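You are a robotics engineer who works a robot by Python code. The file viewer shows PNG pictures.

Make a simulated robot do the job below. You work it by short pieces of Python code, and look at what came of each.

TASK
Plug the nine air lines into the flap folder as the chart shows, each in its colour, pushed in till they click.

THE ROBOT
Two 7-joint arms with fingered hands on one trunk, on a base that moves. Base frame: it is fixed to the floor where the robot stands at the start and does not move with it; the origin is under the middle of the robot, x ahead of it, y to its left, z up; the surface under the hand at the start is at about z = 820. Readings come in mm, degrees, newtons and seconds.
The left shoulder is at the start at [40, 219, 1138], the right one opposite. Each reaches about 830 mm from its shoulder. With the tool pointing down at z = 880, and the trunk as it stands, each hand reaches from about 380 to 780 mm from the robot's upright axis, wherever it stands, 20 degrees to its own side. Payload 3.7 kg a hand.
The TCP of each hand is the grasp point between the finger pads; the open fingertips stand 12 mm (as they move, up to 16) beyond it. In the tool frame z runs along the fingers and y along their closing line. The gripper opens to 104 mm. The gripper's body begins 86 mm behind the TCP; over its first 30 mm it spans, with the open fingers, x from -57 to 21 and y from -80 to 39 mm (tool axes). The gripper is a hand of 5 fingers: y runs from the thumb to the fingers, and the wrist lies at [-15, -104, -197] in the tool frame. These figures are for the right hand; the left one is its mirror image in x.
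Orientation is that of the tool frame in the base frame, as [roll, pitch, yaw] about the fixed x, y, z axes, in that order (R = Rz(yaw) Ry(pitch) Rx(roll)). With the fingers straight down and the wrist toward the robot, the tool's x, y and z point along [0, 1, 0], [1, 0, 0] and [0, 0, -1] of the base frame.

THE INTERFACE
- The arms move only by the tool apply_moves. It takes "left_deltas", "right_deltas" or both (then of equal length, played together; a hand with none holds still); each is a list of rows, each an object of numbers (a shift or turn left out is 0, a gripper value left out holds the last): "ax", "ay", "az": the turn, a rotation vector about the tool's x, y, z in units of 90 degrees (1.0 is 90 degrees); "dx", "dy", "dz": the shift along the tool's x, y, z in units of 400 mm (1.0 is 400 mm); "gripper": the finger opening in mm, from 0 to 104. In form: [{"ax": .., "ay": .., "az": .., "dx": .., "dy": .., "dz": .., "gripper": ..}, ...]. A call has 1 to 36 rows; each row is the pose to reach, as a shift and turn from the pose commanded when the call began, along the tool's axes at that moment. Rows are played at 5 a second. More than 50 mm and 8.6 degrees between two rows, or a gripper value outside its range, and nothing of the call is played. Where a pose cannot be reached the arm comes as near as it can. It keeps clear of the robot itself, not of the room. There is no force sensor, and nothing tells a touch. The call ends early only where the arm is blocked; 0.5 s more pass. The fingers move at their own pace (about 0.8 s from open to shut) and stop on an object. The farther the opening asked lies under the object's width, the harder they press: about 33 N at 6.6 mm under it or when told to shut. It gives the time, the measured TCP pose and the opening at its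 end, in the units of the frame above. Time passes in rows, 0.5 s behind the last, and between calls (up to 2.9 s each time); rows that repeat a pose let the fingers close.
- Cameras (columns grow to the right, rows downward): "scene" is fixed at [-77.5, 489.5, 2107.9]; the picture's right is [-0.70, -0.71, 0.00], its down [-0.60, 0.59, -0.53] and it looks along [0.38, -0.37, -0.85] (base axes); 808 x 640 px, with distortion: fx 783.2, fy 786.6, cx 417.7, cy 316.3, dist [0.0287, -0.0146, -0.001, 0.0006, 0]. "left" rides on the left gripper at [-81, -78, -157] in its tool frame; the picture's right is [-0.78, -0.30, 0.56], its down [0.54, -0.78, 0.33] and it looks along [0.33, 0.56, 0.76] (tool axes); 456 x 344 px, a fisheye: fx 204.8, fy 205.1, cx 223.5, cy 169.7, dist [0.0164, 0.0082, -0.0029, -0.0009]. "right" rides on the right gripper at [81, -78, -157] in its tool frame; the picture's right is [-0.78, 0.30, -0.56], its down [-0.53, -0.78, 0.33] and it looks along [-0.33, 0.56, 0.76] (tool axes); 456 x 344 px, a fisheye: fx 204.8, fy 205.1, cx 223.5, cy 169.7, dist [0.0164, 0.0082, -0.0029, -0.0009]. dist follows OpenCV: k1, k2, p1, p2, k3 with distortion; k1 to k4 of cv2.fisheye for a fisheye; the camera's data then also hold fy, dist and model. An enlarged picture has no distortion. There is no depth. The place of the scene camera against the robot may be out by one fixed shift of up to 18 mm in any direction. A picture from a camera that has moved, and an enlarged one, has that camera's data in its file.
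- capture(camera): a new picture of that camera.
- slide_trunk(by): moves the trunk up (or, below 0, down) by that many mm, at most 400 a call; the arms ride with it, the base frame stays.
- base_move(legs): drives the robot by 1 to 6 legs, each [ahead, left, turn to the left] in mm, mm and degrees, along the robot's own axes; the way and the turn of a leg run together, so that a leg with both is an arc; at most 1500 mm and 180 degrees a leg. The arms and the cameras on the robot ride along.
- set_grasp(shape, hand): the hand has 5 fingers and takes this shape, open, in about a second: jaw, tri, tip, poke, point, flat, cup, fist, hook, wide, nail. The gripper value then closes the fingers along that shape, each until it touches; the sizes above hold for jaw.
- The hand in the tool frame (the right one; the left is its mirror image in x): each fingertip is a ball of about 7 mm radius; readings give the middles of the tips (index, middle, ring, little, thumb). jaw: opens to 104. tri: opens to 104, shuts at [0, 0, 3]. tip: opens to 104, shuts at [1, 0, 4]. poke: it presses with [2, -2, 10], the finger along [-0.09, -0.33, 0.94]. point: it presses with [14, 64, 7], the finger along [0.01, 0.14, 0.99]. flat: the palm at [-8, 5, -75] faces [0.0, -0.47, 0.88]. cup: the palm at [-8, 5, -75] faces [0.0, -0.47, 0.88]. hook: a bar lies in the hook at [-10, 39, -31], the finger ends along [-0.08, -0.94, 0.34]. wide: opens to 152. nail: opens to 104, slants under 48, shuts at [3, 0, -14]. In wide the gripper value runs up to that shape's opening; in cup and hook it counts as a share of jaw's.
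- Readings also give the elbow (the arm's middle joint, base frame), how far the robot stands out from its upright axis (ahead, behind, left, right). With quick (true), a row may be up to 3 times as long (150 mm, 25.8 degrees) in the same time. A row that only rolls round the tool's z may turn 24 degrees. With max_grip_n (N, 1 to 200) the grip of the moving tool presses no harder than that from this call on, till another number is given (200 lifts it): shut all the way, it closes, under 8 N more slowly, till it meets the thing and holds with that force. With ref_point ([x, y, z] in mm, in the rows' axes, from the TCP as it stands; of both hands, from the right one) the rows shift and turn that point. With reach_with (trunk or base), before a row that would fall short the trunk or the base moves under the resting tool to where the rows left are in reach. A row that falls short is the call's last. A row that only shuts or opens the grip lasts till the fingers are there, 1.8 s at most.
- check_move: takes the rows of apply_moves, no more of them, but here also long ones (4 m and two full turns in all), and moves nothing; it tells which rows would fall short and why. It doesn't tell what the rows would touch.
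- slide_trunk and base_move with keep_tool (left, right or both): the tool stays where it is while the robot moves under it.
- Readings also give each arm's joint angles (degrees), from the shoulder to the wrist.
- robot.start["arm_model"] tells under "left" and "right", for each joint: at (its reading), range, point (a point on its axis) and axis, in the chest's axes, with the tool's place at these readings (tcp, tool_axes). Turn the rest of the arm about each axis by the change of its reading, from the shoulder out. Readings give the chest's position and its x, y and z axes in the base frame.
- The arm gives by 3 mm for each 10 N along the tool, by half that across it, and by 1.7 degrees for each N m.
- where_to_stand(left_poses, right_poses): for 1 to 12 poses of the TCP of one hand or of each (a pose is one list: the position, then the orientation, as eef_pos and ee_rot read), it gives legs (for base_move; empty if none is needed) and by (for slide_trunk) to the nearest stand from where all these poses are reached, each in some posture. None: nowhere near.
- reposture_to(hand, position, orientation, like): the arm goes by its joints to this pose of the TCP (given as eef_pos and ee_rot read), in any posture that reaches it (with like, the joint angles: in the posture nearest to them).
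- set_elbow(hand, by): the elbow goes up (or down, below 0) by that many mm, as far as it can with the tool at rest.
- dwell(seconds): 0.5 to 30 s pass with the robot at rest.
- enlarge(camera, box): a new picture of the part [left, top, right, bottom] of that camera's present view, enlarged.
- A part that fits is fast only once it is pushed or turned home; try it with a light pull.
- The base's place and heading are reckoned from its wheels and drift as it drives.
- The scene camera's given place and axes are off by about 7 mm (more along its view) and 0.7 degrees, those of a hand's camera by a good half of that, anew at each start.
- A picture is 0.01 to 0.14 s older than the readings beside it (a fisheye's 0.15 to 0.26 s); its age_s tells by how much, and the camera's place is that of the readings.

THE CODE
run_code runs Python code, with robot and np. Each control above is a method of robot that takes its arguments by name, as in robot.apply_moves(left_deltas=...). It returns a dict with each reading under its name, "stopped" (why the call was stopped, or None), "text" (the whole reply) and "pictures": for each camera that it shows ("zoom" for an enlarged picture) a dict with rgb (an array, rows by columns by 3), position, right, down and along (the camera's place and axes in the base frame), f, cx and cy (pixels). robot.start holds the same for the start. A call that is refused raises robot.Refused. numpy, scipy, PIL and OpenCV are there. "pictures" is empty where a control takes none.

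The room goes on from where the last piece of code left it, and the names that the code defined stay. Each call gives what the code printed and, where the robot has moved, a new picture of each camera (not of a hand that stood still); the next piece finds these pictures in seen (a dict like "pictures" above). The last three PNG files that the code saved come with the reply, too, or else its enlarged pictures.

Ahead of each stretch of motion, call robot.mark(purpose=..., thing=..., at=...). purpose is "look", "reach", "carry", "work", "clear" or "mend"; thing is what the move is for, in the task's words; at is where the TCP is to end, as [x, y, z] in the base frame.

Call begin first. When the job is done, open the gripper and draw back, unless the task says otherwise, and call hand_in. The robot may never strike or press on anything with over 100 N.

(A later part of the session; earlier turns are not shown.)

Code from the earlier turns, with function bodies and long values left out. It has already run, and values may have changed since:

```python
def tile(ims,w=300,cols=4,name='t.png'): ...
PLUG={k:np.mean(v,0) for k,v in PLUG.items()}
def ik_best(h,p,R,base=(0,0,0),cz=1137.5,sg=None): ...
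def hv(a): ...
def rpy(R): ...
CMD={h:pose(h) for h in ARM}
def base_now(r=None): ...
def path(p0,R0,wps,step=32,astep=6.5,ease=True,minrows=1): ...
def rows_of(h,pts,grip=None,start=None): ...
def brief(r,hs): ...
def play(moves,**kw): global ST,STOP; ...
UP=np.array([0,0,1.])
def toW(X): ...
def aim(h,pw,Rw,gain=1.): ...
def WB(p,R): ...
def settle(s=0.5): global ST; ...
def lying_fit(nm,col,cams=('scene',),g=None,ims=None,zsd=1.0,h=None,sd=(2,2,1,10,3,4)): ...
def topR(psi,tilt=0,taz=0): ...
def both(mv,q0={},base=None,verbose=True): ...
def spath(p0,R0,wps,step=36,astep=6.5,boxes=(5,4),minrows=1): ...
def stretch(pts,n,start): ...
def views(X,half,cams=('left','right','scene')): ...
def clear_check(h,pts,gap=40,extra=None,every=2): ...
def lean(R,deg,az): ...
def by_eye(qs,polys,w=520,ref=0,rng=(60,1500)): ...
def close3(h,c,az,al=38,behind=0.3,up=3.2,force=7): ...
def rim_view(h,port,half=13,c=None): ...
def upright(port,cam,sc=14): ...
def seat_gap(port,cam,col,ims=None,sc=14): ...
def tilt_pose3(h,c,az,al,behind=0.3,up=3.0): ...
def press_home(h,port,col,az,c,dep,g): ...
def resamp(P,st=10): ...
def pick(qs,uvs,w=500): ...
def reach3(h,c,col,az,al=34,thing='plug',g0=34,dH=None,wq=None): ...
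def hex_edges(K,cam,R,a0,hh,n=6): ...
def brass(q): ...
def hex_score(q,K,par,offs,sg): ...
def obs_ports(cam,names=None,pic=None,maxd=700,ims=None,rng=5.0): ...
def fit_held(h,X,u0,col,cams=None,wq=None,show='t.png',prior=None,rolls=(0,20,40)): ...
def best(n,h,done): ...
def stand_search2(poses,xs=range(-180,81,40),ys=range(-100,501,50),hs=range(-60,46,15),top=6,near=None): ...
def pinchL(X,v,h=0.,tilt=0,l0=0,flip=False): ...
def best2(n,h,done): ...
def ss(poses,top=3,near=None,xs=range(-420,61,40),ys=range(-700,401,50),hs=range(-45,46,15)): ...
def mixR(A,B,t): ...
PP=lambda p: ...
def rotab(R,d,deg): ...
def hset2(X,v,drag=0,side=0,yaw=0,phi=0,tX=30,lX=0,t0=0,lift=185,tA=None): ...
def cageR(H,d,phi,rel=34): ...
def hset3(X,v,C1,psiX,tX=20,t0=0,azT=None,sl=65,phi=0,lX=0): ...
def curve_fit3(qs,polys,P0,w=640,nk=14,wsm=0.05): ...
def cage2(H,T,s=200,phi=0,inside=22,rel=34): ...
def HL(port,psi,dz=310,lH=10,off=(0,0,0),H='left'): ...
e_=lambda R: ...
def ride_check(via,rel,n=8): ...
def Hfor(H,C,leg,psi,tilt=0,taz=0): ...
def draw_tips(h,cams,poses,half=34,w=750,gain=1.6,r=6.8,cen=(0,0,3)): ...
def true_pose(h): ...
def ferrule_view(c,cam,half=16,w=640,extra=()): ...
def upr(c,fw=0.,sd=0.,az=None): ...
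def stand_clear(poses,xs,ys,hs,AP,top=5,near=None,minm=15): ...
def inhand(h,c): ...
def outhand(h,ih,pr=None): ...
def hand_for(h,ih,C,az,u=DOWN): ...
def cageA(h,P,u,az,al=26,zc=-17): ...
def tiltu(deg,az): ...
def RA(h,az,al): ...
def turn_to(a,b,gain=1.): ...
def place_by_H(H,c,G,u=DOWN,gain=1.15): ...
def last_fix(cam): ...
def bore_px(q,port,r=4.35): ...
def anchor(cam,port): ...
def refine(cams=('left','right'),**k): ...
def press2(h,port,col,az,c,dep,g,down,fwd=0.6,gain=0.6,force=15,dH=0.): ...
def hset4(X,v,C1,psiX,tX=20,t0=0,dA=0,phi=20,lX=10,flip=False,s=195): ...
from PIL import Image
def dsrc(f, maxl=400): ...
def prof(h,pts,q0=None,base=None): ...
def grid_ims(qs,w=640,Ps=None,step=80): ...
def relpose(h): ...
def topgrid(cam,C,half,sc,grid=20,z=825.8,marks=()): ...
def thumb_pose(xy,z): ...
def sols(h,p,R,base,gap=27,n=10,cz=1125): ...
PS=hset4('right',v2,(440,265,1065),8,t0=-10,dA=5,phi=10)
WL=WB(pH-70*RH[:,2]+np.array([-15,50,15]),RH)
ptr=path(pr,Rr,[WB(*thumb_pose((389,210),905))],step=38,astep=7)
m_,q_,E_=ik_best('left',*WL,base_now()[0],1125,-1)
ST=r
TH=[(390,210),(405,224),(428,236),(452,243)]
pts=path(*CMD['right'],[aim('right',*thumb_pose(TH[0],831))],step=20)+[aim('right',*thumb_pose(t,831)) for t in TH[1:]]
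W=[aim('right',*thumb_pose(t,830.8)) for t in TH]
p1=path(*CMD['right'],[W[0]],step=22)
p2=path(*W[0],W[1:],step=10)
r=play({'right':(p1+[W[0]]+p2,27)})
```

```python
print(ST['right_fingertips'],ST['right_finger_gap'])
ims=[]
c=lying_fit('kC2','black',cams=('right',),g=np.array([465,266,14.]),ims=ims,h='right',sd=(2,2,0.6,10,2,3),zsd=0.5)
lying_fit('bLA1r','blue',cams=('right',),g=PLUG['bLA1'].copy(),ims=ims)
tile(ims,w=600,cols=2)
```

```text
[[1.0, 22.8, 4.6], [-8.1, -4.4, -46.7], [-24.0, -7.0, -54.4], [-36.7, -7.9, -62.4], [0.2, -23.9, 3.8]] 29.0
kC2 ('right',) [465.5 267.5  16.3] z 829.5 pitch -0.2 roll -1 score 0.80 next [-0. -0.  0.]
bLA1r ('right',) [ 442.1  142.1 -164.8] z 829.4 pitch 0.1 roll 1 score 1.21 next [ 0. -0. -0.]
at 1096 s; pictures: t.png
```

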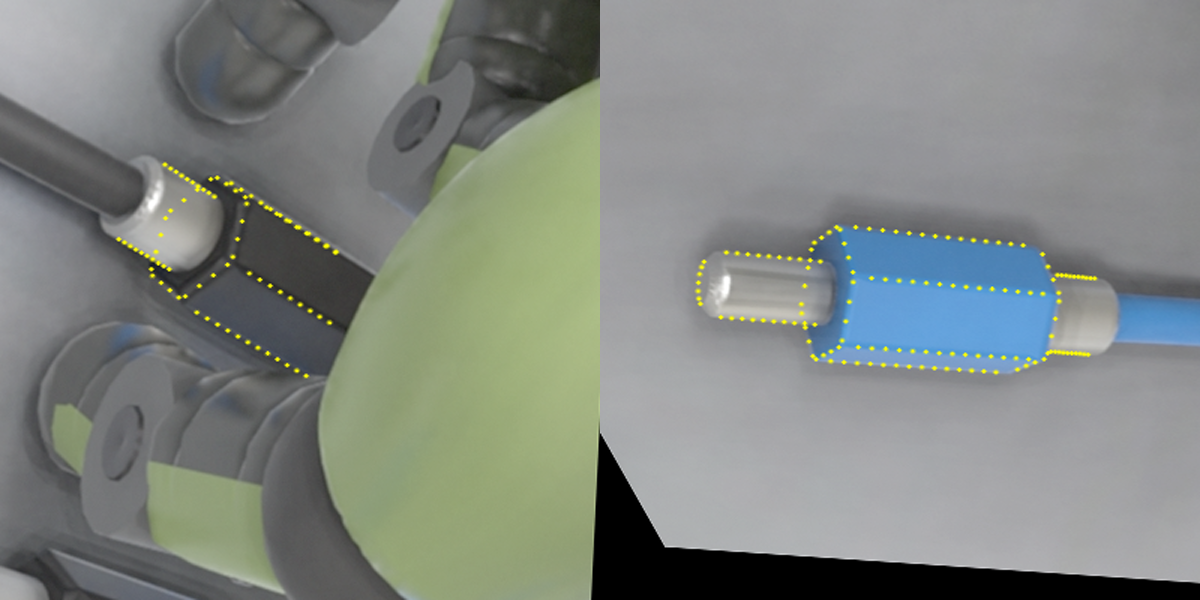

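```python
v=PLUG['kC2']
_,pw,Rw=pinchL('right',v,-0.4,-10)
tg=aim('right',pw,Rw); pts=path(*CMD['right'],[tg],step=8,minrows=3)
both({'right':pts})
robot.mark(purpose='reach',thing='plug of the black air line for 3B-N1',at=[float(x) for x in tg[0]])
r=play({'right':(pts+[tg],27)})
settle(0.5); print(true_pose('right')[0]-pw)
ims=[]
c=lying_fit('kC2','black',cams=('right',),ims=ims,h='right',sd=(1.5,1.5,0.6,10,2,3),zsd=0.5)
pt,Rt=true_pose('right'); print('plug in tool',(Rt.T@(c[0]-pt)).round(1))
tile(ims,w=600,cols=2)
```

```text
right 4 rows; min margin 14 end 14 jump 6 q [82, 11, -99, 26, 135, -74, -104] elbow [ 195.  108. 1082.]
  arms gap 186 at row 0 spheres [5, 3] end 189
t 1098.8 stopped None
right [467.5 272.6 833. ] err [0.4 0.9 2.7] [-0.3  0.2  0.1] gap 26.1 tips [-0.5, 20.0, 3.4] [1.0, -20.9, 3.2] q [83, 10, -99, 26, 135, -74, -103] elbow [191.0, 105.7, 1082.7] cz 1126.1
[ 1.65221466 -0.08299405  1.82360629]
kC2 ('right',) [465.3 267.   17.1] z 829.5 pitch -0.2 roll -1 score 0.81 next [ 0.1  0.  -0.1]
plug in tool [1.3 0.  3.9]
at 1102 s; pictures: scene, right, t.png
```

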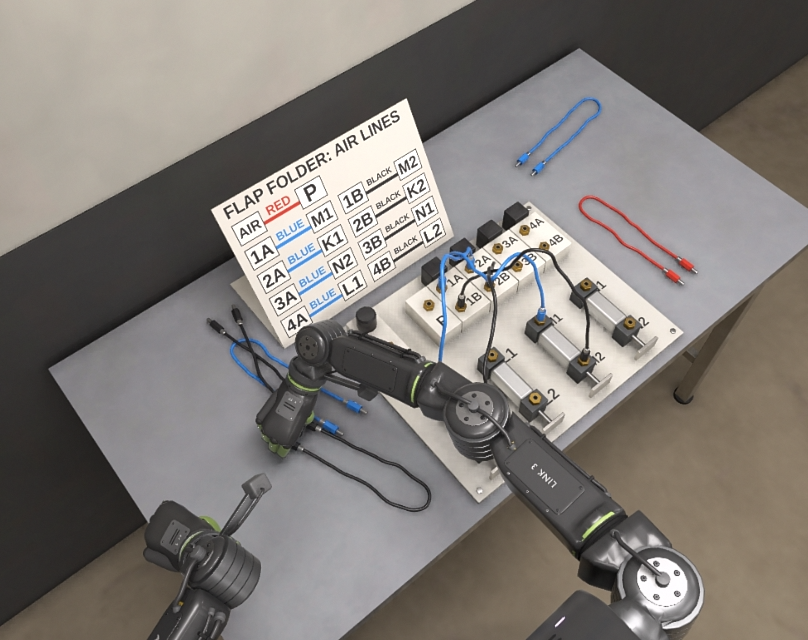

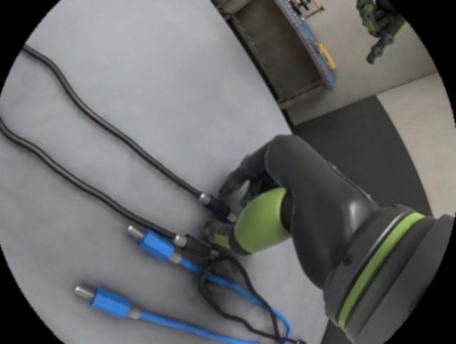

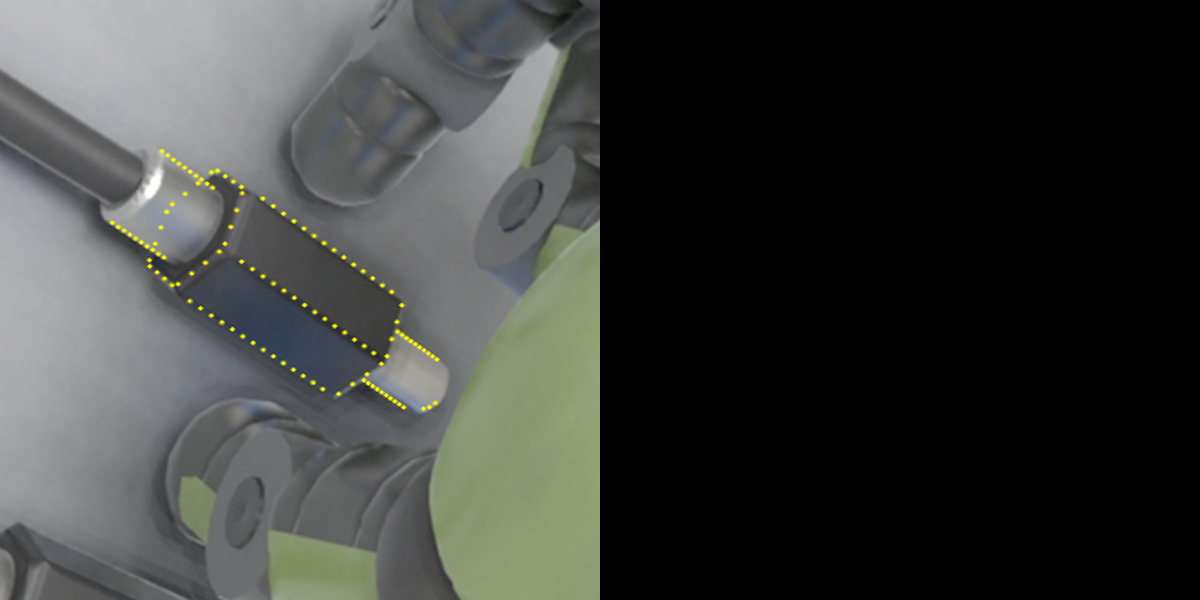

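```python
p,R=CMD['right']; tg=(p+UP*1.5,R)
r=play({'right':([tg,tg,tg],[27,20,0])},max_grip_n=12)
settle(0.5); print(ST['right_finger_gap'],ST['right_fingertips'])
ims=[]
c=lying_fit('kC2','black',cams=('right',),ims=ims,h='right',sd=(1.5,1.5,0.8,12,2,3),zsd=1)
pt,Rt=true_pose('right'); print('plug in tool',(Rt.T@(c[0]-pt)).round(1))
tile(ims,w=600,cols=2)
```

```text
t 1105.4 stopped None
right [467.9 272.  831. ] err [ 0.8  0.3 -0.8] [-0.2  0.2 -0. ] gap 19.5 tips [0.9, 12.8, 3.1] [0.3, -12.9, 2.0] q [83, 10, -99, 26, 135, -74, -103] elbow [192.1, 106.6, 1084.1] cz 1126.9
19.8 [[0.9, 12.8, 3.1], [-7.3, -2.1, -57.7], [-25.0, -5.2, -64.8], [-36.4, -5.6, -69.8], [0.0, -11.1, 0.6]]
kC2 ('right',) [464.6 269.   18.2] z 829.7 pitch -0.1 roll -5 score 0.78 next [-0. -0.  0.]
plug in tool [1.4 1.6 4.9]
at 1108 s; pictures: scene, right, t.png
```

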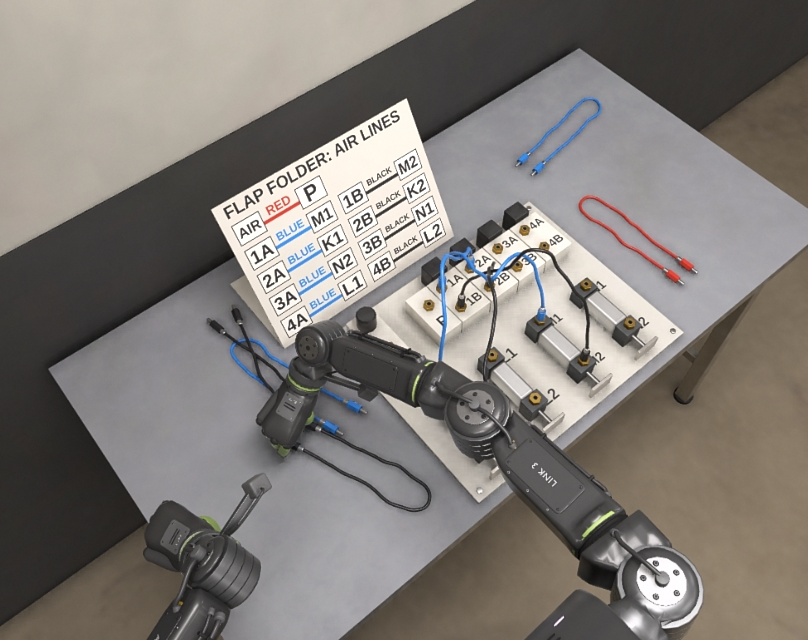

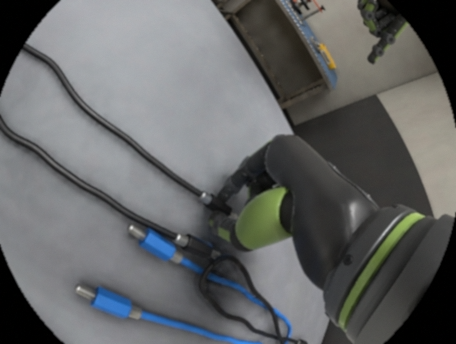

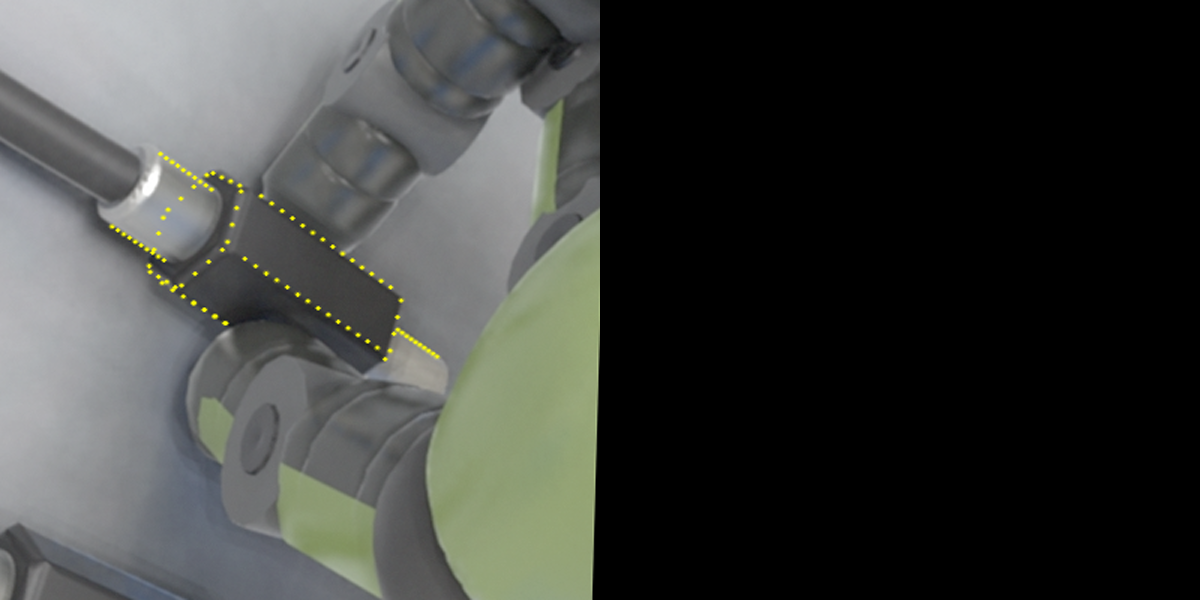

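```python
p,R=CMD['right']; tg=(p-UP*2.6+R[:,1]*0.6,R)
robot.mark(purpose='mend',thing='plug of the black air line (pinch lower)',at=[float(x) for x in tg[0]])
r=play({'right':([(p,R),tg,tg,tg],[24,24,20,0])},max_grip_n=12)
settle(0.5); print(ST['right_finger_gap'],ST['right_fingertips'])
ims=[]
c=lying_fit('kC2','black',cams=('right',),ims=ims,h='right',sd=(1.5,1.5,0.8,12,2,3),zsd=1)
pt,Rt=true_pose('right'); print('plug in tool',(Rt.T@(c[0]-pt)).round(1))
tile(ims,w=600,cols=2)
```

```text
t 1110.4 stopped None
right [468.1 273.8 831.6] err [1.2 1.6 2.4] [-0.1  0.1 -0. ] gap 17.9 tips [1.0, 12.3, 2.2] [0.4, -10.7, 2.2] q [83, 10, -99, 26, 135, -74, -103] elbow [192.4, 108.5, 1084.1] cz 1127.0
16.4 [[0.9, 12.1, 2.5], [-9.5, -3.1, -58.2], [-24.6, -5.0, -64.9], [-37.6, -6.2, -71.2], [0.4, -10.7, 2.2]]
kC2 ('right',) [463.7 268.1  18.5] z 829.3 pitch 0.5 roll -6 score 0.74 next [-0. -0.  0.]
plug in tool [3.1 0.6 2.6]
at 1113 s; pictures: scene, right, t.png
```

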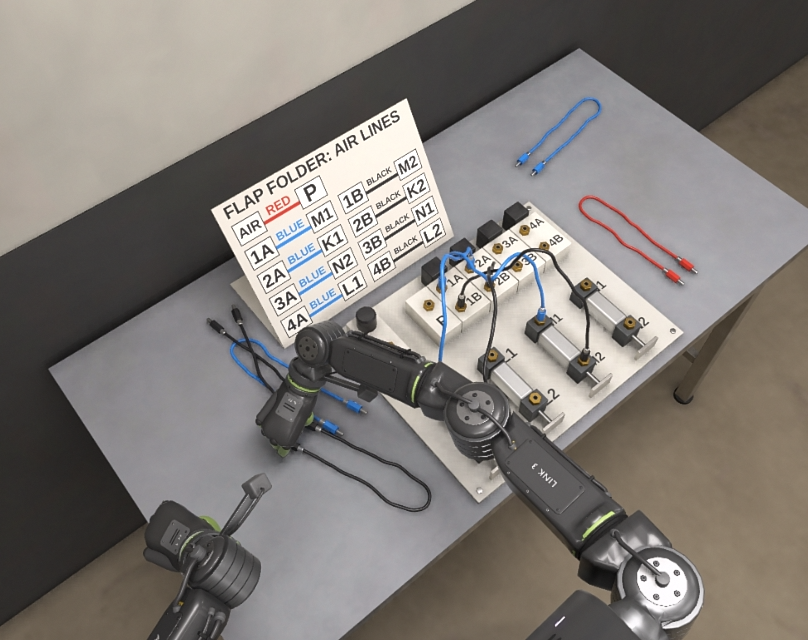

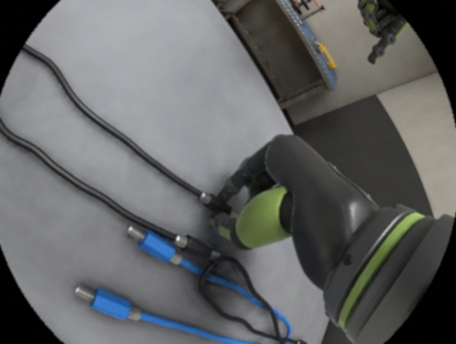

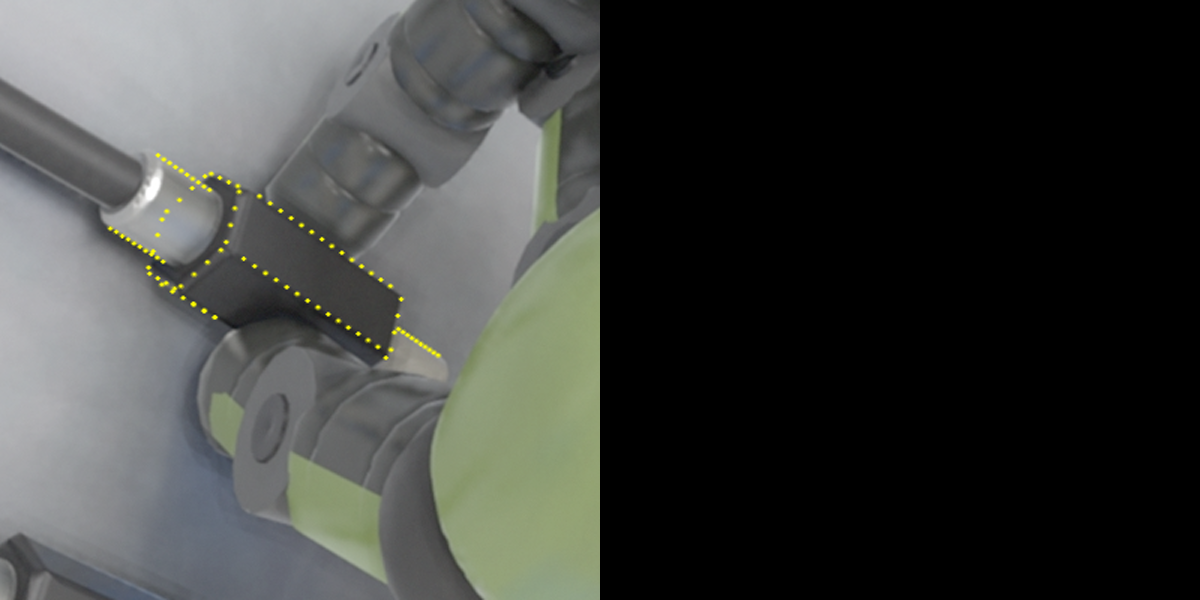

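```python
p,R=CMD['right']
_,p1,R1=PS[1]; T1=WB(p1,R1)
pts=[(p+UP*4,R),(p+UP*12,R)]+path(p+UP*12,R,[(p+np.array([-8,0,75]),R),(p+np.array([-18,0,150]),mixR(R,T1[1],0.4)),T1],step=28,astep=7)
both({'right':pts}); clear_check('right',pts,14)
```

```text
right 20 rows; min margin 14 end 26 jump 16 q [124, 37, -121, 94, 91, -34, 59] elbow [ 105.  -31. 1268.]
  arms gap 92 at row 19 spheres [25, 24] end 92
right (tube, chart/knob, lowest): [(-65, 127, 830), (-70, 162, 873), (-70, 189, 914), (-73, 204, 939), (-77, 216, 960), (-94, 229, 983), (-117, 239, 1005), (-139, 243, 1025), (-162, 247, 1045), (-174, 250, 1055)]
at 1113 s; pictures: none, as the robot has not moved
```

```python
robot.mark(purpose='carry',thing='black air line for 3B-N1',at=[float(x) for x in T1[0]])
r=play({'right':(pts,0),'left':([CMD['left']],44)})
settle(0.8); print(ST['right_finger_gap'])
QS=views(np.array([410,330,950.]),190)
Image.fromarray(grid_ims(QS)).save('t.png')
```

```text
t 1118.5 stopped None
right [ 439.1  266.9 1067. ] err [-0.9  0.4 -1.2] [0.2 0.1 0. ] gap 14.1 tips [0.8, 10.6, 1.0] [-0.7, -7.8, 1.7] q [133, 31, -136, 93, 102, -24, 57] elbow [94.0, -7.0, 1308.8] cz 1123.8
left [ 387.6  478.8 1006.2] err [ 0.1 -0.7  1. ] [-0.1  0.2  0.1] gap 45.4 tips [-0.5, 29.2, 3.9] [0.5, -30.1, 2.8] q [103, 39, -94, 111, 56, -81, 100] elbow [134.7, 764.5, 1179.4] cz 1123.8
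12.7
at 1120 s; pictures: scene, right, left, t.png
```

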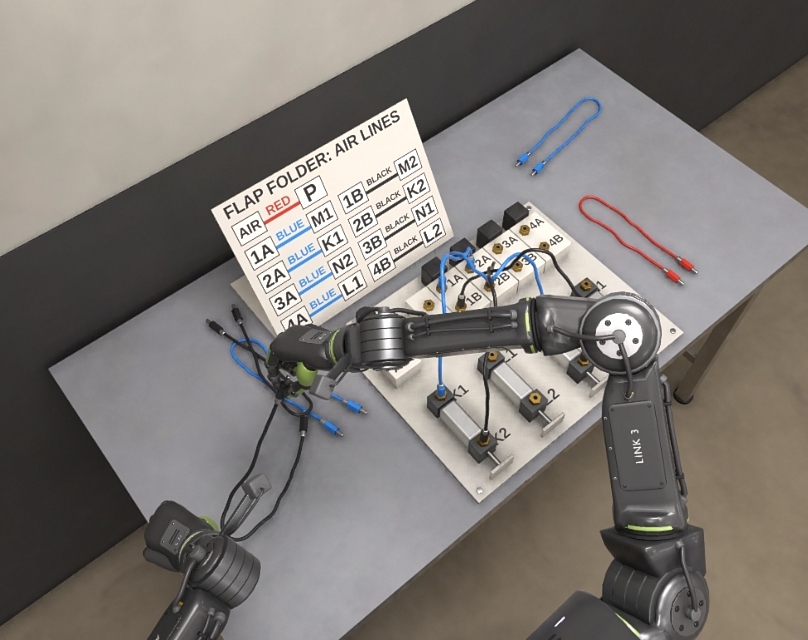

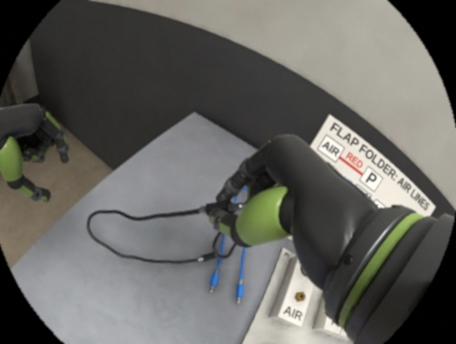

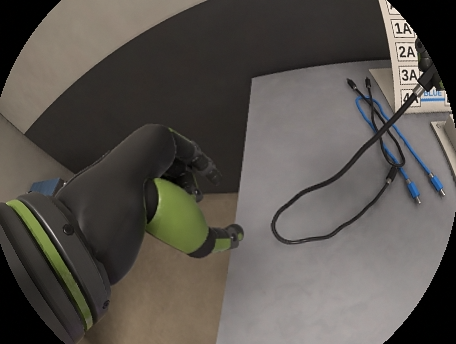

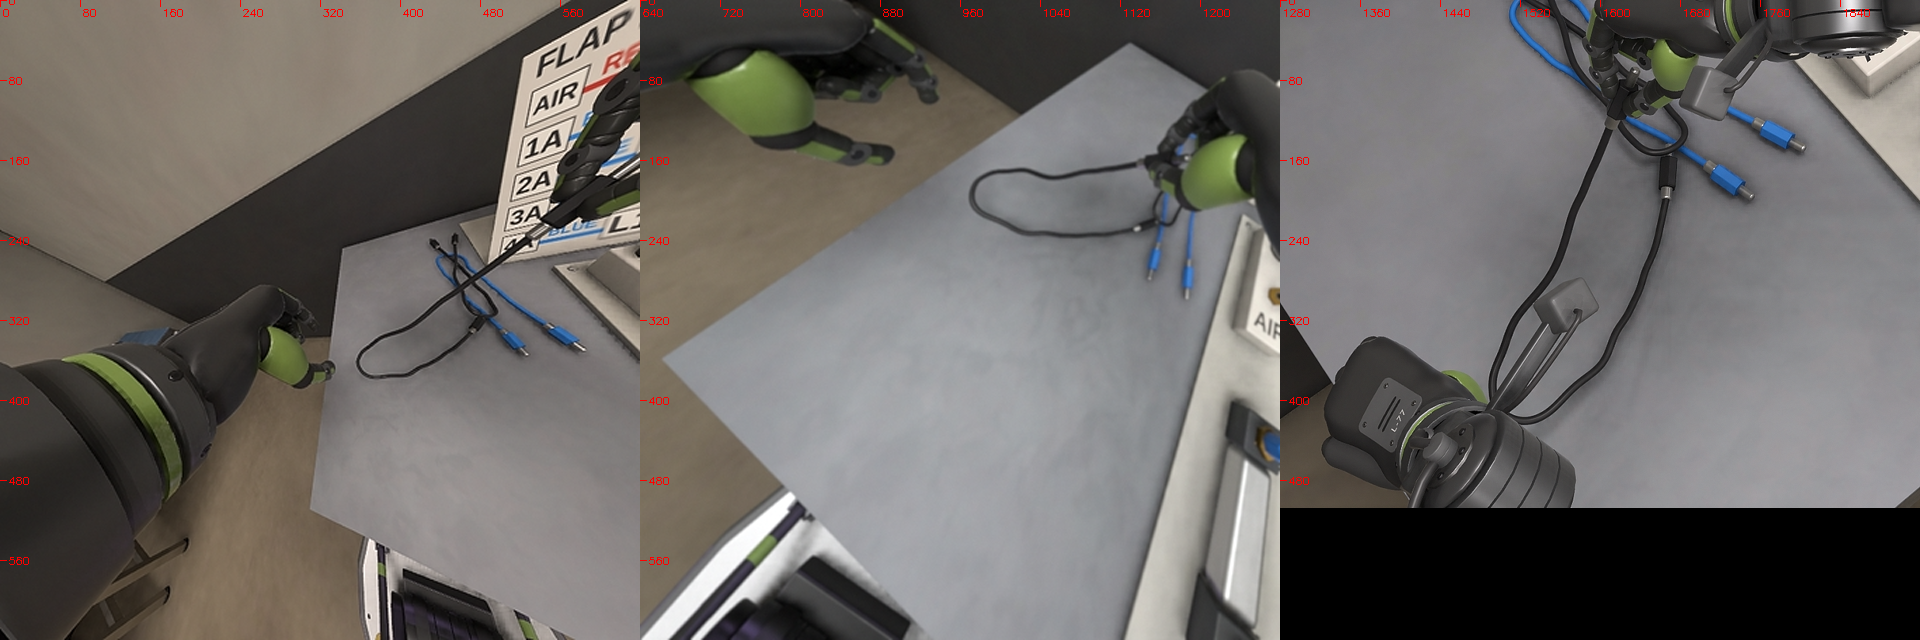

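```python
polys=[[(528,240),(490,268),(455,292),(425,315),(405,328),(380,338),(363,350),(358,365),(368,375),(390,377),(415,372),(440,358),(460,342),(471,331)],
[(1143,163),(1110,170),(1080,175),(1055,177),(1030,172),(1000,173),(980,182),(972,198),(982,215),(1010,230),(1050,233),(1090,235),(1135,230)],
[(1612,128),(1595,170),(1575,210),(1560,260),(1540,290),(1515,325),(1500,365),(1494,390),(1520,419),(1550,412),(1580,388),(1605,362),(1620,320),(1645,275),(1660,235),(1666,200)]]
A_=pick(QS,[(538,234),(1147,162),(1614,122)],w=640); B_=pick(QS,[(472,330),(1138,229),(1667,195)],w=640); print(A_,B_)
E=by_eye(QS,polys,w=640,ref=2); print(E.round())
```

```text
picked [ 441.1  275.9 1044. ] [0.9 2.7 1.9]
picked [467.  241.3 824.9] [1.8 0.7 1.2]
[ 441.13188683  275.86621174 1044.0317012 ] [467.01835767 241.34164958 824.9305364 ]
[[ 440.  278. 1037.    7.]
 [ 428.  304. 1028.    2.]
 [ 435.  326.  983.    1.]
 [ 399.  361. 1014.    1.]
 [ 410.  379.  972.    1.]
 [ 420.  404.  930.    3.]
 [ 411.  428.  914.    4.]
 [ 407.  442.  894.    2.]
 [ 382.  441.  883.    2.]
 [ 375.  421.  869.    4.]
 [ 378.  394.  858.    3.]
 [ 397.  364.  814.    4.]
 [ 394.  341.  868.    1.]
 [ 428.  297.  820.    2.]
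 [ 456.  262.  794.    5.]
 [ 467.  243.  817.    4.]]
at 1120 s; pictures: none, as the robot has not moved
```

```python
pt,Rt=true_pose('right'); C0=pt+Rt@np.array([2,1,2.]); print(C0)
P0=np.array([C0,(441,278,1041),(432,325,990),(420,380,945),(410,425,915),(395,443,888),(378,425,868),(382,385,852),(400,345,835),(430,295,826),(467,243,826)],float)
T=curve_fit3(QS,polys,P0,nk=13,wsm=0.08); print(len(T)*10); print(T[::2].round().astype(int).tolist())
Image.fromarray(grid_ims(QS,Ps=[T])).save('t.png')
for phi in (0,10,20,30):
    pc_,Rc_=cage2('left',T,197,phi); m_,q_,E_=ik_best('left',*WB(pc_,Rc_),base_now()[0],1125,-1)
    print(phi,pc_.round(),'psi',round(np.degrees(np.arctan2(Rc_[1,1],Rc_[0,1]))),'z',Rc_[:,2].round(2),'x',Rc_[:,0].round(2),round(m_),q_.round())
dsrc(cageR)
```

```text
[ 438.84151544  268.1979823  1067.53767327]
rms 1.33
530
[[439, 268, 1068], [436, 280, 1052], [434, 291, 1035], [434, 303, 1019], [434, 315, 1003], [432, 328, 988], [426, 342, 975], [422, 358, 963], [420, 374, 953], [421, 391, 941], [420, 407, 929], [417, 422, 916], [409, 436, 905], [397, 447, 894], [382, 443, 884], [374, 426, 878], [373, 407, 872], [375, 388, 866], [381, 369, 861], [391, 353, 855], [402, 337, 849], [411, 321, 842], [420, 305, 834], [430, 289, 826], [441, 275, 819], [454, 260, 814], [467, 245, 812]]
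0 [421. 404. 913.] psi 5 z [ 0.   -0.04 -1.  ] x [-0.08  1.   -0.04] 44 [  97.   21. -103.   89.   60.  -69.   83.]
10 [423. 404. 913.] psi 11 z [ 0.15 -0.02 -0.99] x [-0.18  0.98 -0.04] 40 [  98.   19. -107.   94.   50.  -73.   97.]
20 [426. 405. 913.] psi 17 z [ 0.28  0.02 -0.96] x [-0.27  0.96 -0.06] 35 [  98.   17. -110.   97.   42.  -80.  109.]
30 [428. 405. 914.] psi 23 z [ 0.41  0.06 -0.91] x [-0.36  0.93 -0.1 ] 29 [ 100.   12. -116.   97.   37.  -86.  122.]
cageR (H, d, phi, rel=34)
  np .degrees np .arctan2 d 1 [] d 0 [] ()/2 ()/1 ->az; np .degrees np .arcsin d 2 [] ()/1 ()/1 ->('sl', 'H'); 'right' bool(==) pop_jump_if_fa az 90 - jump_forward az 90 + ->psi;
  rotab topR ('psi', 'sl') rel - az 180 + ()/3 ('d', 'phi') ()/3 RET
at 1120 s; pictures: t.png
```

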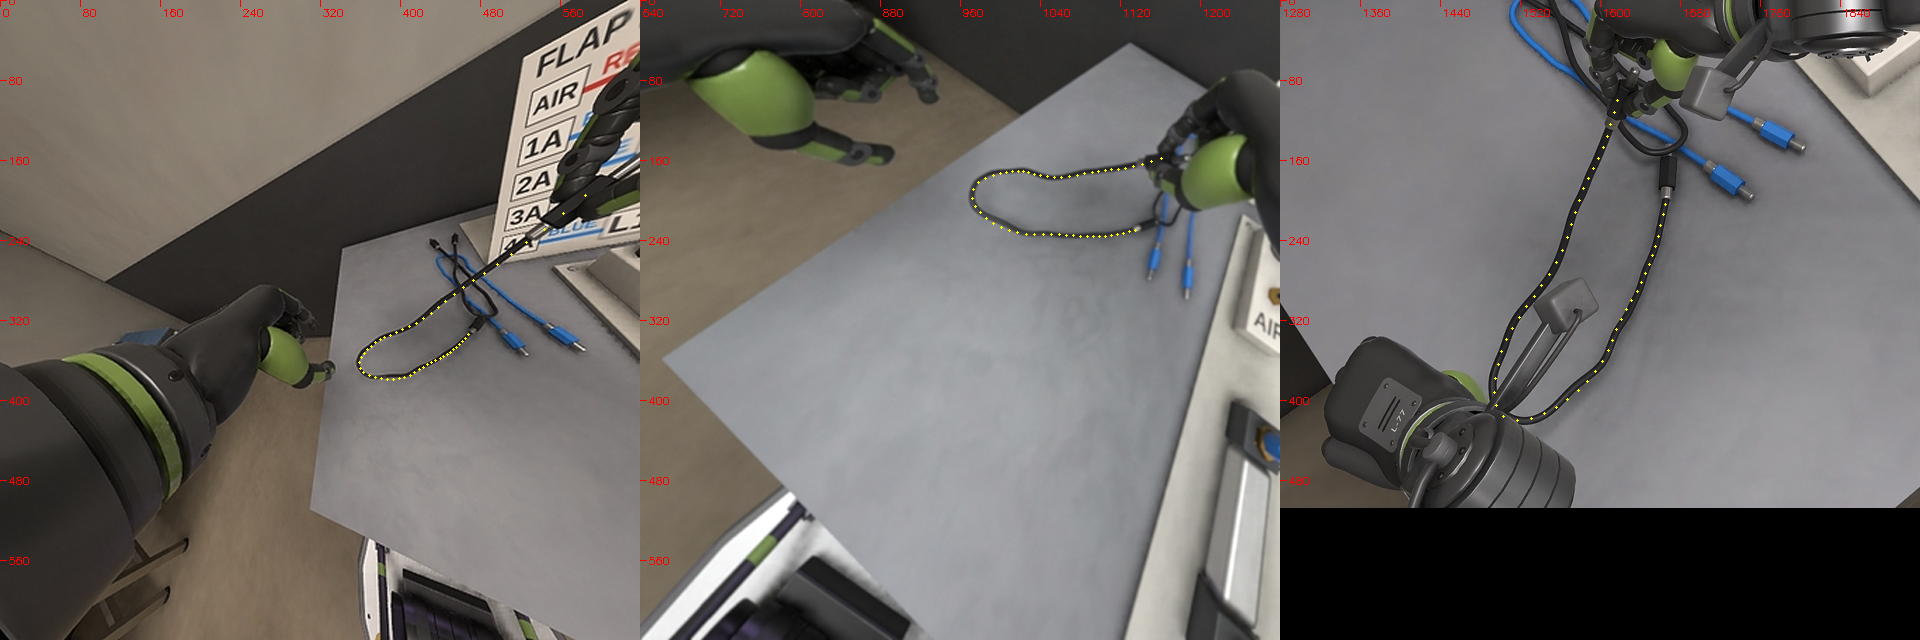

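```python
pc_,Rc_=cage2('left',T,203,10)
pre=aim('left',pc_-42*Rc_[:,2],Rc_)
pts=path(*CMD['left'],[pre],step=28,astep=6)
both({'left':pts})
robot.mark(purpose='reach',thing='tube of the black air line for 3B-N1',at=[float(x) for x in WB(pc_,Rc_)[0]])
r=play({'left':(pts,44)}); settle(0.5)
QS=views(T[20],75)
pt,Rt=true_pose('left')
Image.fromarray(grid_ims(QS,Ps=[T,np.array([pt+Rt@np.array(t) for t in np.array(ST['left_fingertips'])[[0,4]]])])).save('t.png')
```

```text
left 5 rows; min margin 33 end 37 jump 5 q [100, 21, -102, 96, 53, -78, 95] elbow [ 182.  681. 1172.]
  arms gap 53 at row 4 spheres [25, 8] end 53
t 1121.0 stopped None
left [417.3 414.2 947.4] err [-0.9  1.3 -1.7] [0.4 0.  0. ] gap 45.4 tips [-0.5, 29.2, 3.9] [0.5, -30.1, 2.8] q [98, 22, -100, 97, 51, -80, 94] elbow [185.5, 678.9, 1162.0] cz 1125.2
at 1122 s; pictures: scene, left, t.png
```

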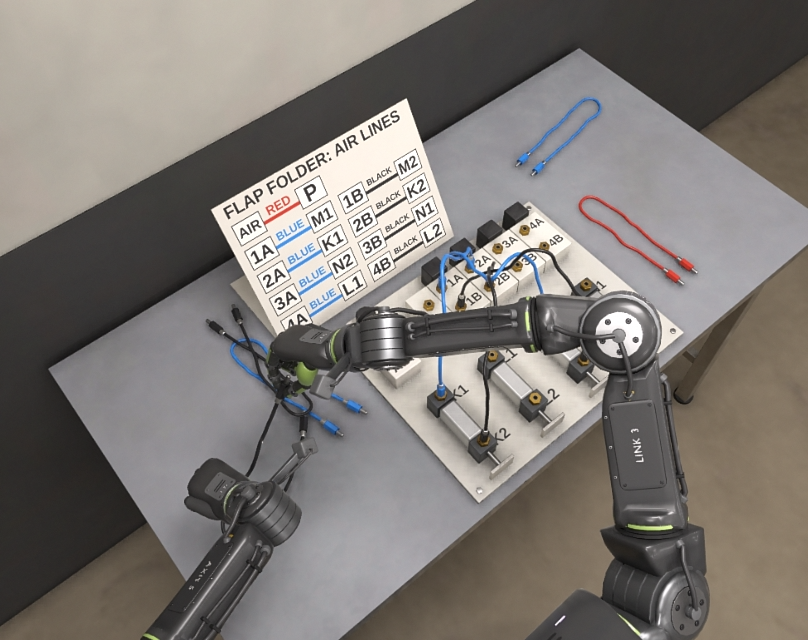

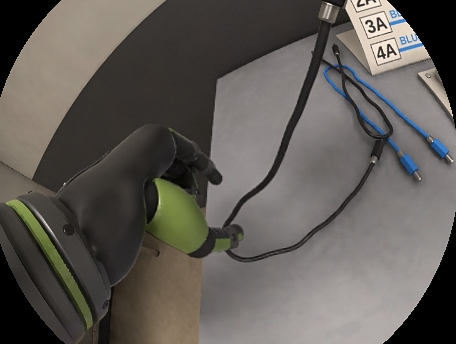

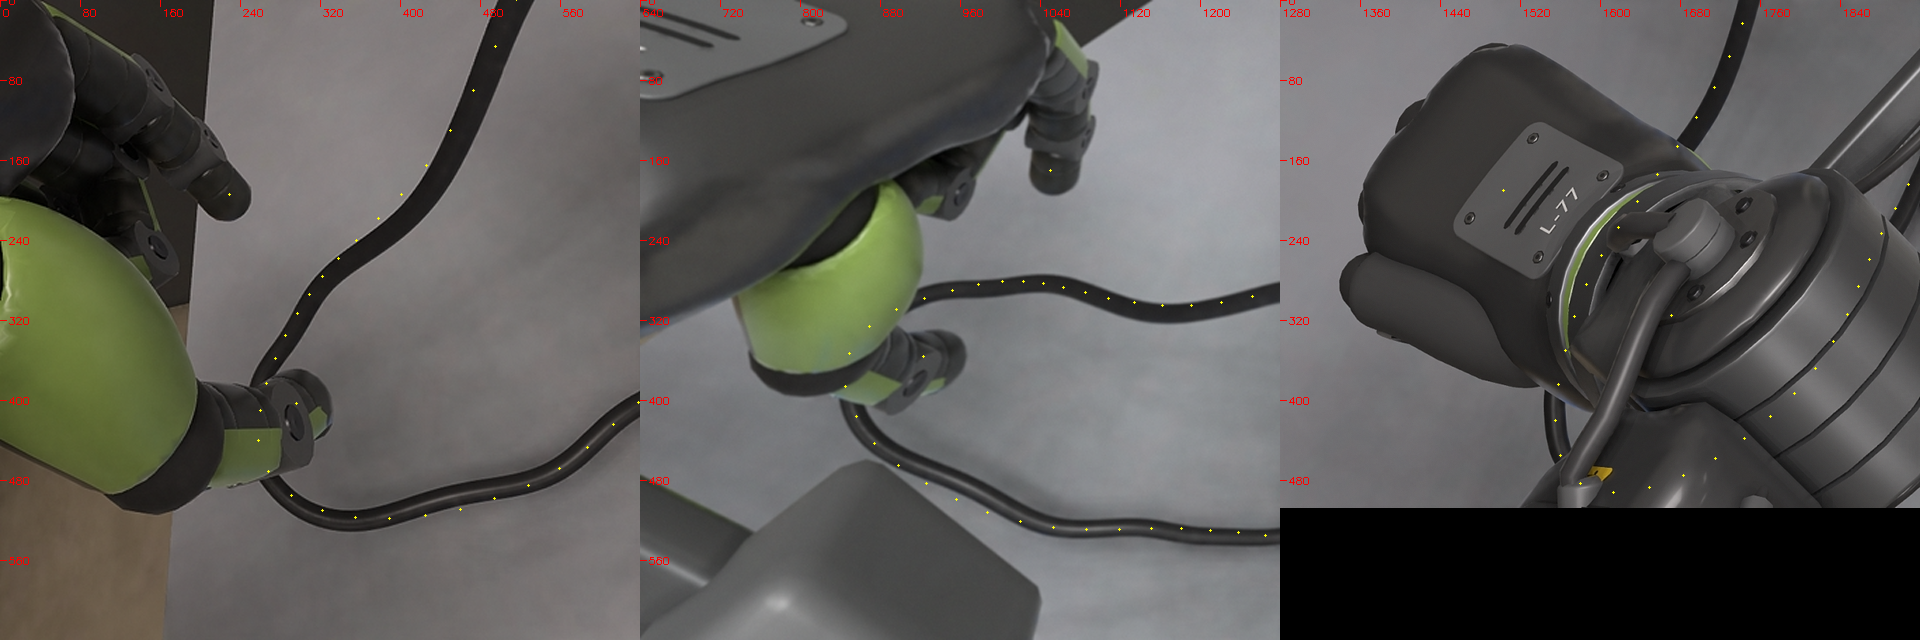

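```python
tg=aim('left',pc_,Rc_)
pts=path(*CMD['left'],[tg],step=16,minrows=4)
both({'left':pts})
g=list(np.linspace(44,32,len(pts)))
r=play({'left':(pts+[tg,tg],g+[16,0])},max_grip_n=200); settle(0.5)
print(ST['left_finger_gap'],ST['left_fingertips'],ST['right_finger_gap'])
QS=views(T[20],75)
Image.fromarray(grid_ims(QS,Ps=[T])).save('t.png')
```

```text
left 5 rows; min margin 37 end 39 jump 2 q [95, 20, -103, 94, 48, -76, 97] elbow [ 187.  675. 1145.]
  arms gap 53 at row 0 spheres [25, 8] end 58
t 1125.0 stopped None
left [425.4 409.4 906.9] err [ 0.4 -1.4 -0.7] [-0.2  0.1 -0.2] gap 0.1 tips [-2.1, 4.3, 4.7] [-0.7, -4.6, 3.1] q [94, 21, -102, 94, 47, -77, 96] elbow [185.0, 675.0, 1142.5] cz 1125.2
0.1 [[-1.1, 2.8, 4.4], [7.6, -4.0, -54.3], [24.8, -7.3, -61.4], [35.7, -6.8, -67.0], [0.2, -1.9, 2.1]] 12.0
at 1126 s; pictures: scene, left, t.png
```

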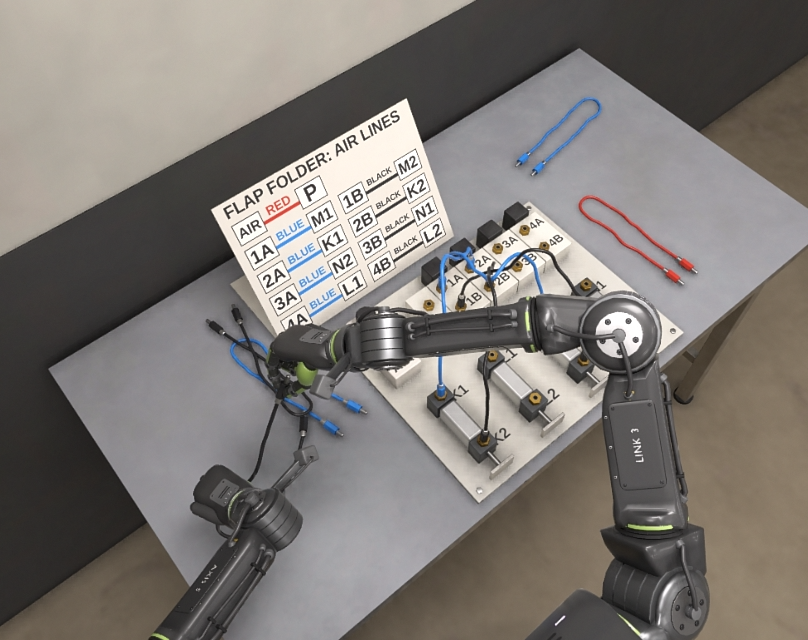

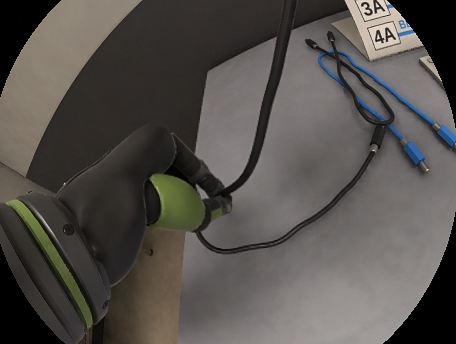

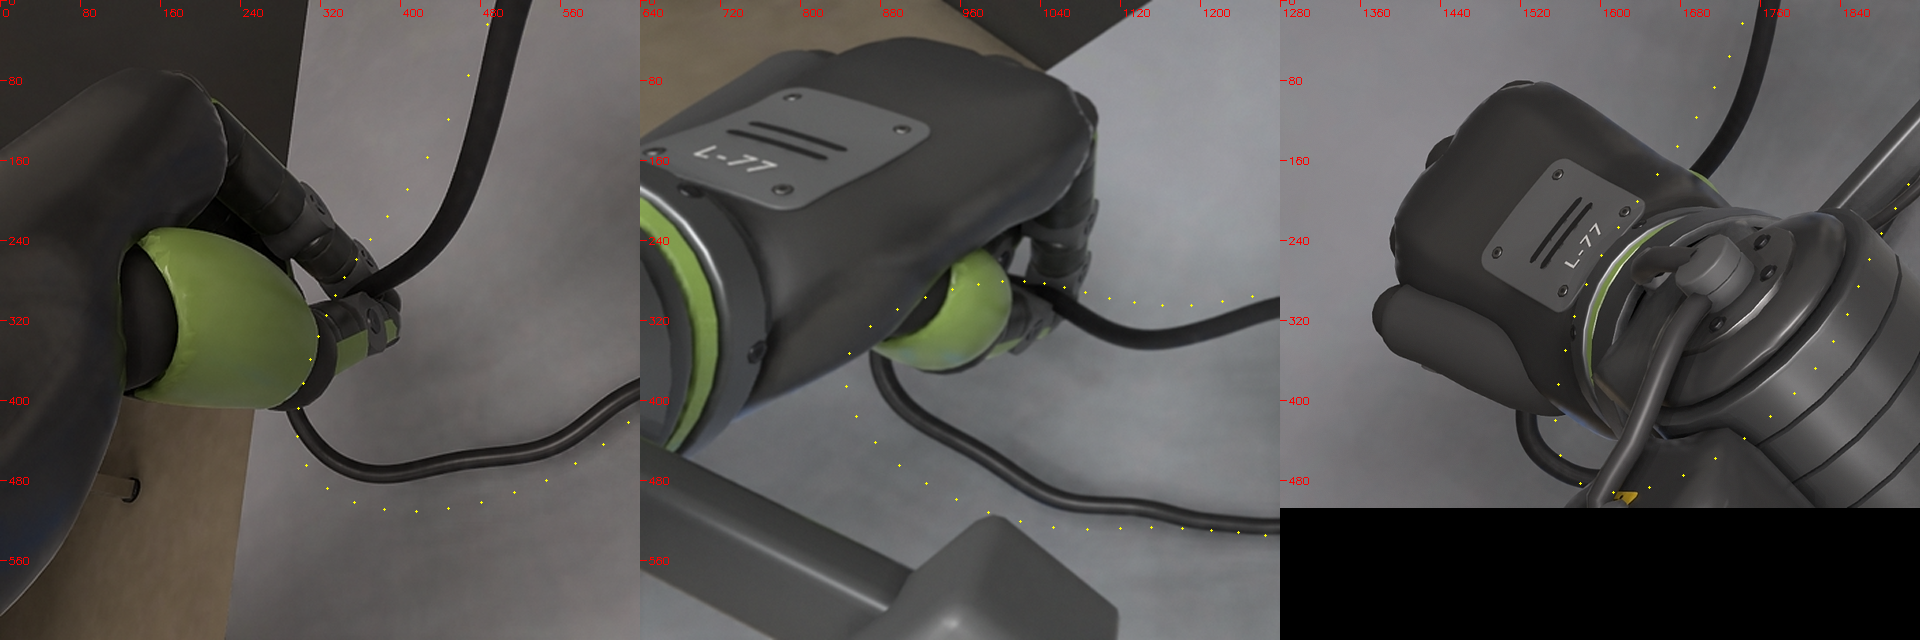

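```python
pl,Rl=CMD['left']; pr,Rr=CMD['right']
psiH=0
RHt=lean(topR(psiH),10,psiH+180)
Ht=np.array([400,415,1200.])
Ct=Ht+hv(psiH-90)*112-UP*138
ptl=spath(pl,Rl,[(pl+np.array([-5,25,140]),mixR(Rl,RHt,0.5)),(Ht,RHt)],step=30)
Rr2=lean(Rr,8,-85)
ptr=spath(pr,Rr,[(np.array([420,262,1062.]),mixR(Rr,Rr2,0.5)),(Ct,Rr2)],step=30)
ptr=stretch(ptr,len(ptl),(pr,Rr))
both({'left':ptl,'right':ptr}); clear_check('right',ptr,14)
print([round(np.linalg.norm(a[0]-b_[0])) for a,b_ in zip(ptl,ptr)])
```

```text
left 17 rows; min margin 35 end 35 jump 4 q [127, 21, -95, 84, 82, -80, 64] elbow [ 126.  680. 1306.]
right 17 rows; min margin 24 end 31 jump 14 q [121, 41, -116, 104, 78, -33, 77] elbow [ 102.  -47. 1249.]
  arms gap 34 at row 8 spheres [25, 24] end 72
right (tube, chart/knob, lowest): [(-174, 250, 1055), (-172, 248, 1054), (-169, 245, 1051), (-163, 244, 1049), (-165, 251, 1049), (-167, 260, 1049), (-169, 266, 1049), (-170, 270, 1049), (-171, 271, 1049)]
[216, 213, 209, 203, 194, 186, 179, 170, 163, 159, 159, 162, 168, 172, 176, 177, 178]
at 1126 s; pictures: none, as the robot has not moved
```

```python
robot.mark(purpose='carry',thing='black air line for 3B-N1',at=[float(x) for x in Ht])
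r=play({'left':(ptl,0)}|{'right':(ptr,0)}) if False else None
dsrc(rows_of)
```

```text
rows_of (h, pts, grip=None, start=None)
  start copy to_bool pop_jump_if_tr CMD h [] unpack_sequenc ->('p0', 'R0'); l0 ->out;
  enumerate pts ()/1 get_iter for_iter unpack_sequenc ->i; unpack_sequenc ->('p', 'R');
  R0 .T ('p', 'p0') - @ 400 / ->d; Rot .from_matrix R0 .T R @ ()/1 .as_rotvec True ('degrees',) ()/1 90 / ->a;
  dict d 0 [] d 1 [] d 2 [] a 0 [] a 1 [] a 2 [] ('dx', 'dy', 'dz', 'ax', 'ay', 'az') ()/6 ->row;
  grip pop_jump_if_no
  hasattr grip '__len__' ()/2 to_bool pop_jump_if_fa ('grip', 'i') [] jump_forward grip ->g;
  g pop_jump_if_no ('g', 'row') 'gripper' store_subscr
  out .append row .items ()/0 get_iter k v swap m0 swap get_iter for_iter unpack_sequenc ->('k', 'v'); k float v ()/1 map_add jump_backward end_for swap ->v; ->k; ()/1 jump_backward
  end_for
  out RET
  swap
  swap ->v; ->k; reraise
at 1126 s; pictures: none, as the robot has not moved
```

```python
r=play({'left':(ptl,0),'right':(ptr,0)}); settle(0.5)
print(ST['left_finger_gap'],ST['right_finger_gap'])
QS=views(np.array([400,370,1080.]),190)
Image.fromarray(grid_ims(QS)).save('t.png')
```

```text
t 1129.7 stopped None
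left [ 401.1  413.8 1199.8] err [ 1.1 -1.2 -0.2] [-0.   0.3  0.1] gap 0.1 tips [-1.1, 2.8, 4.4] [1.7, 0.1, 1.8] q [121, 22, -86, 84, 76, -86, 62] elbow [138.2, 679.0, 1284.1] cz 1123.7
right [ 398.9  304.  1061.5] err [-1.1  1.  -0.5] [-0.  -0.1 -0.1] gap 0.0 tips [3.4, 5.1, 3.6] [-0.5, -2.9, 2.4] q [126, 38, -122, 104, 78, -29, 80] elbow [97.8, -41.0, 1269.3] cz 1123.7
0.1 0.0
at 1131 s; pictures: scene, right, left, t.png
```

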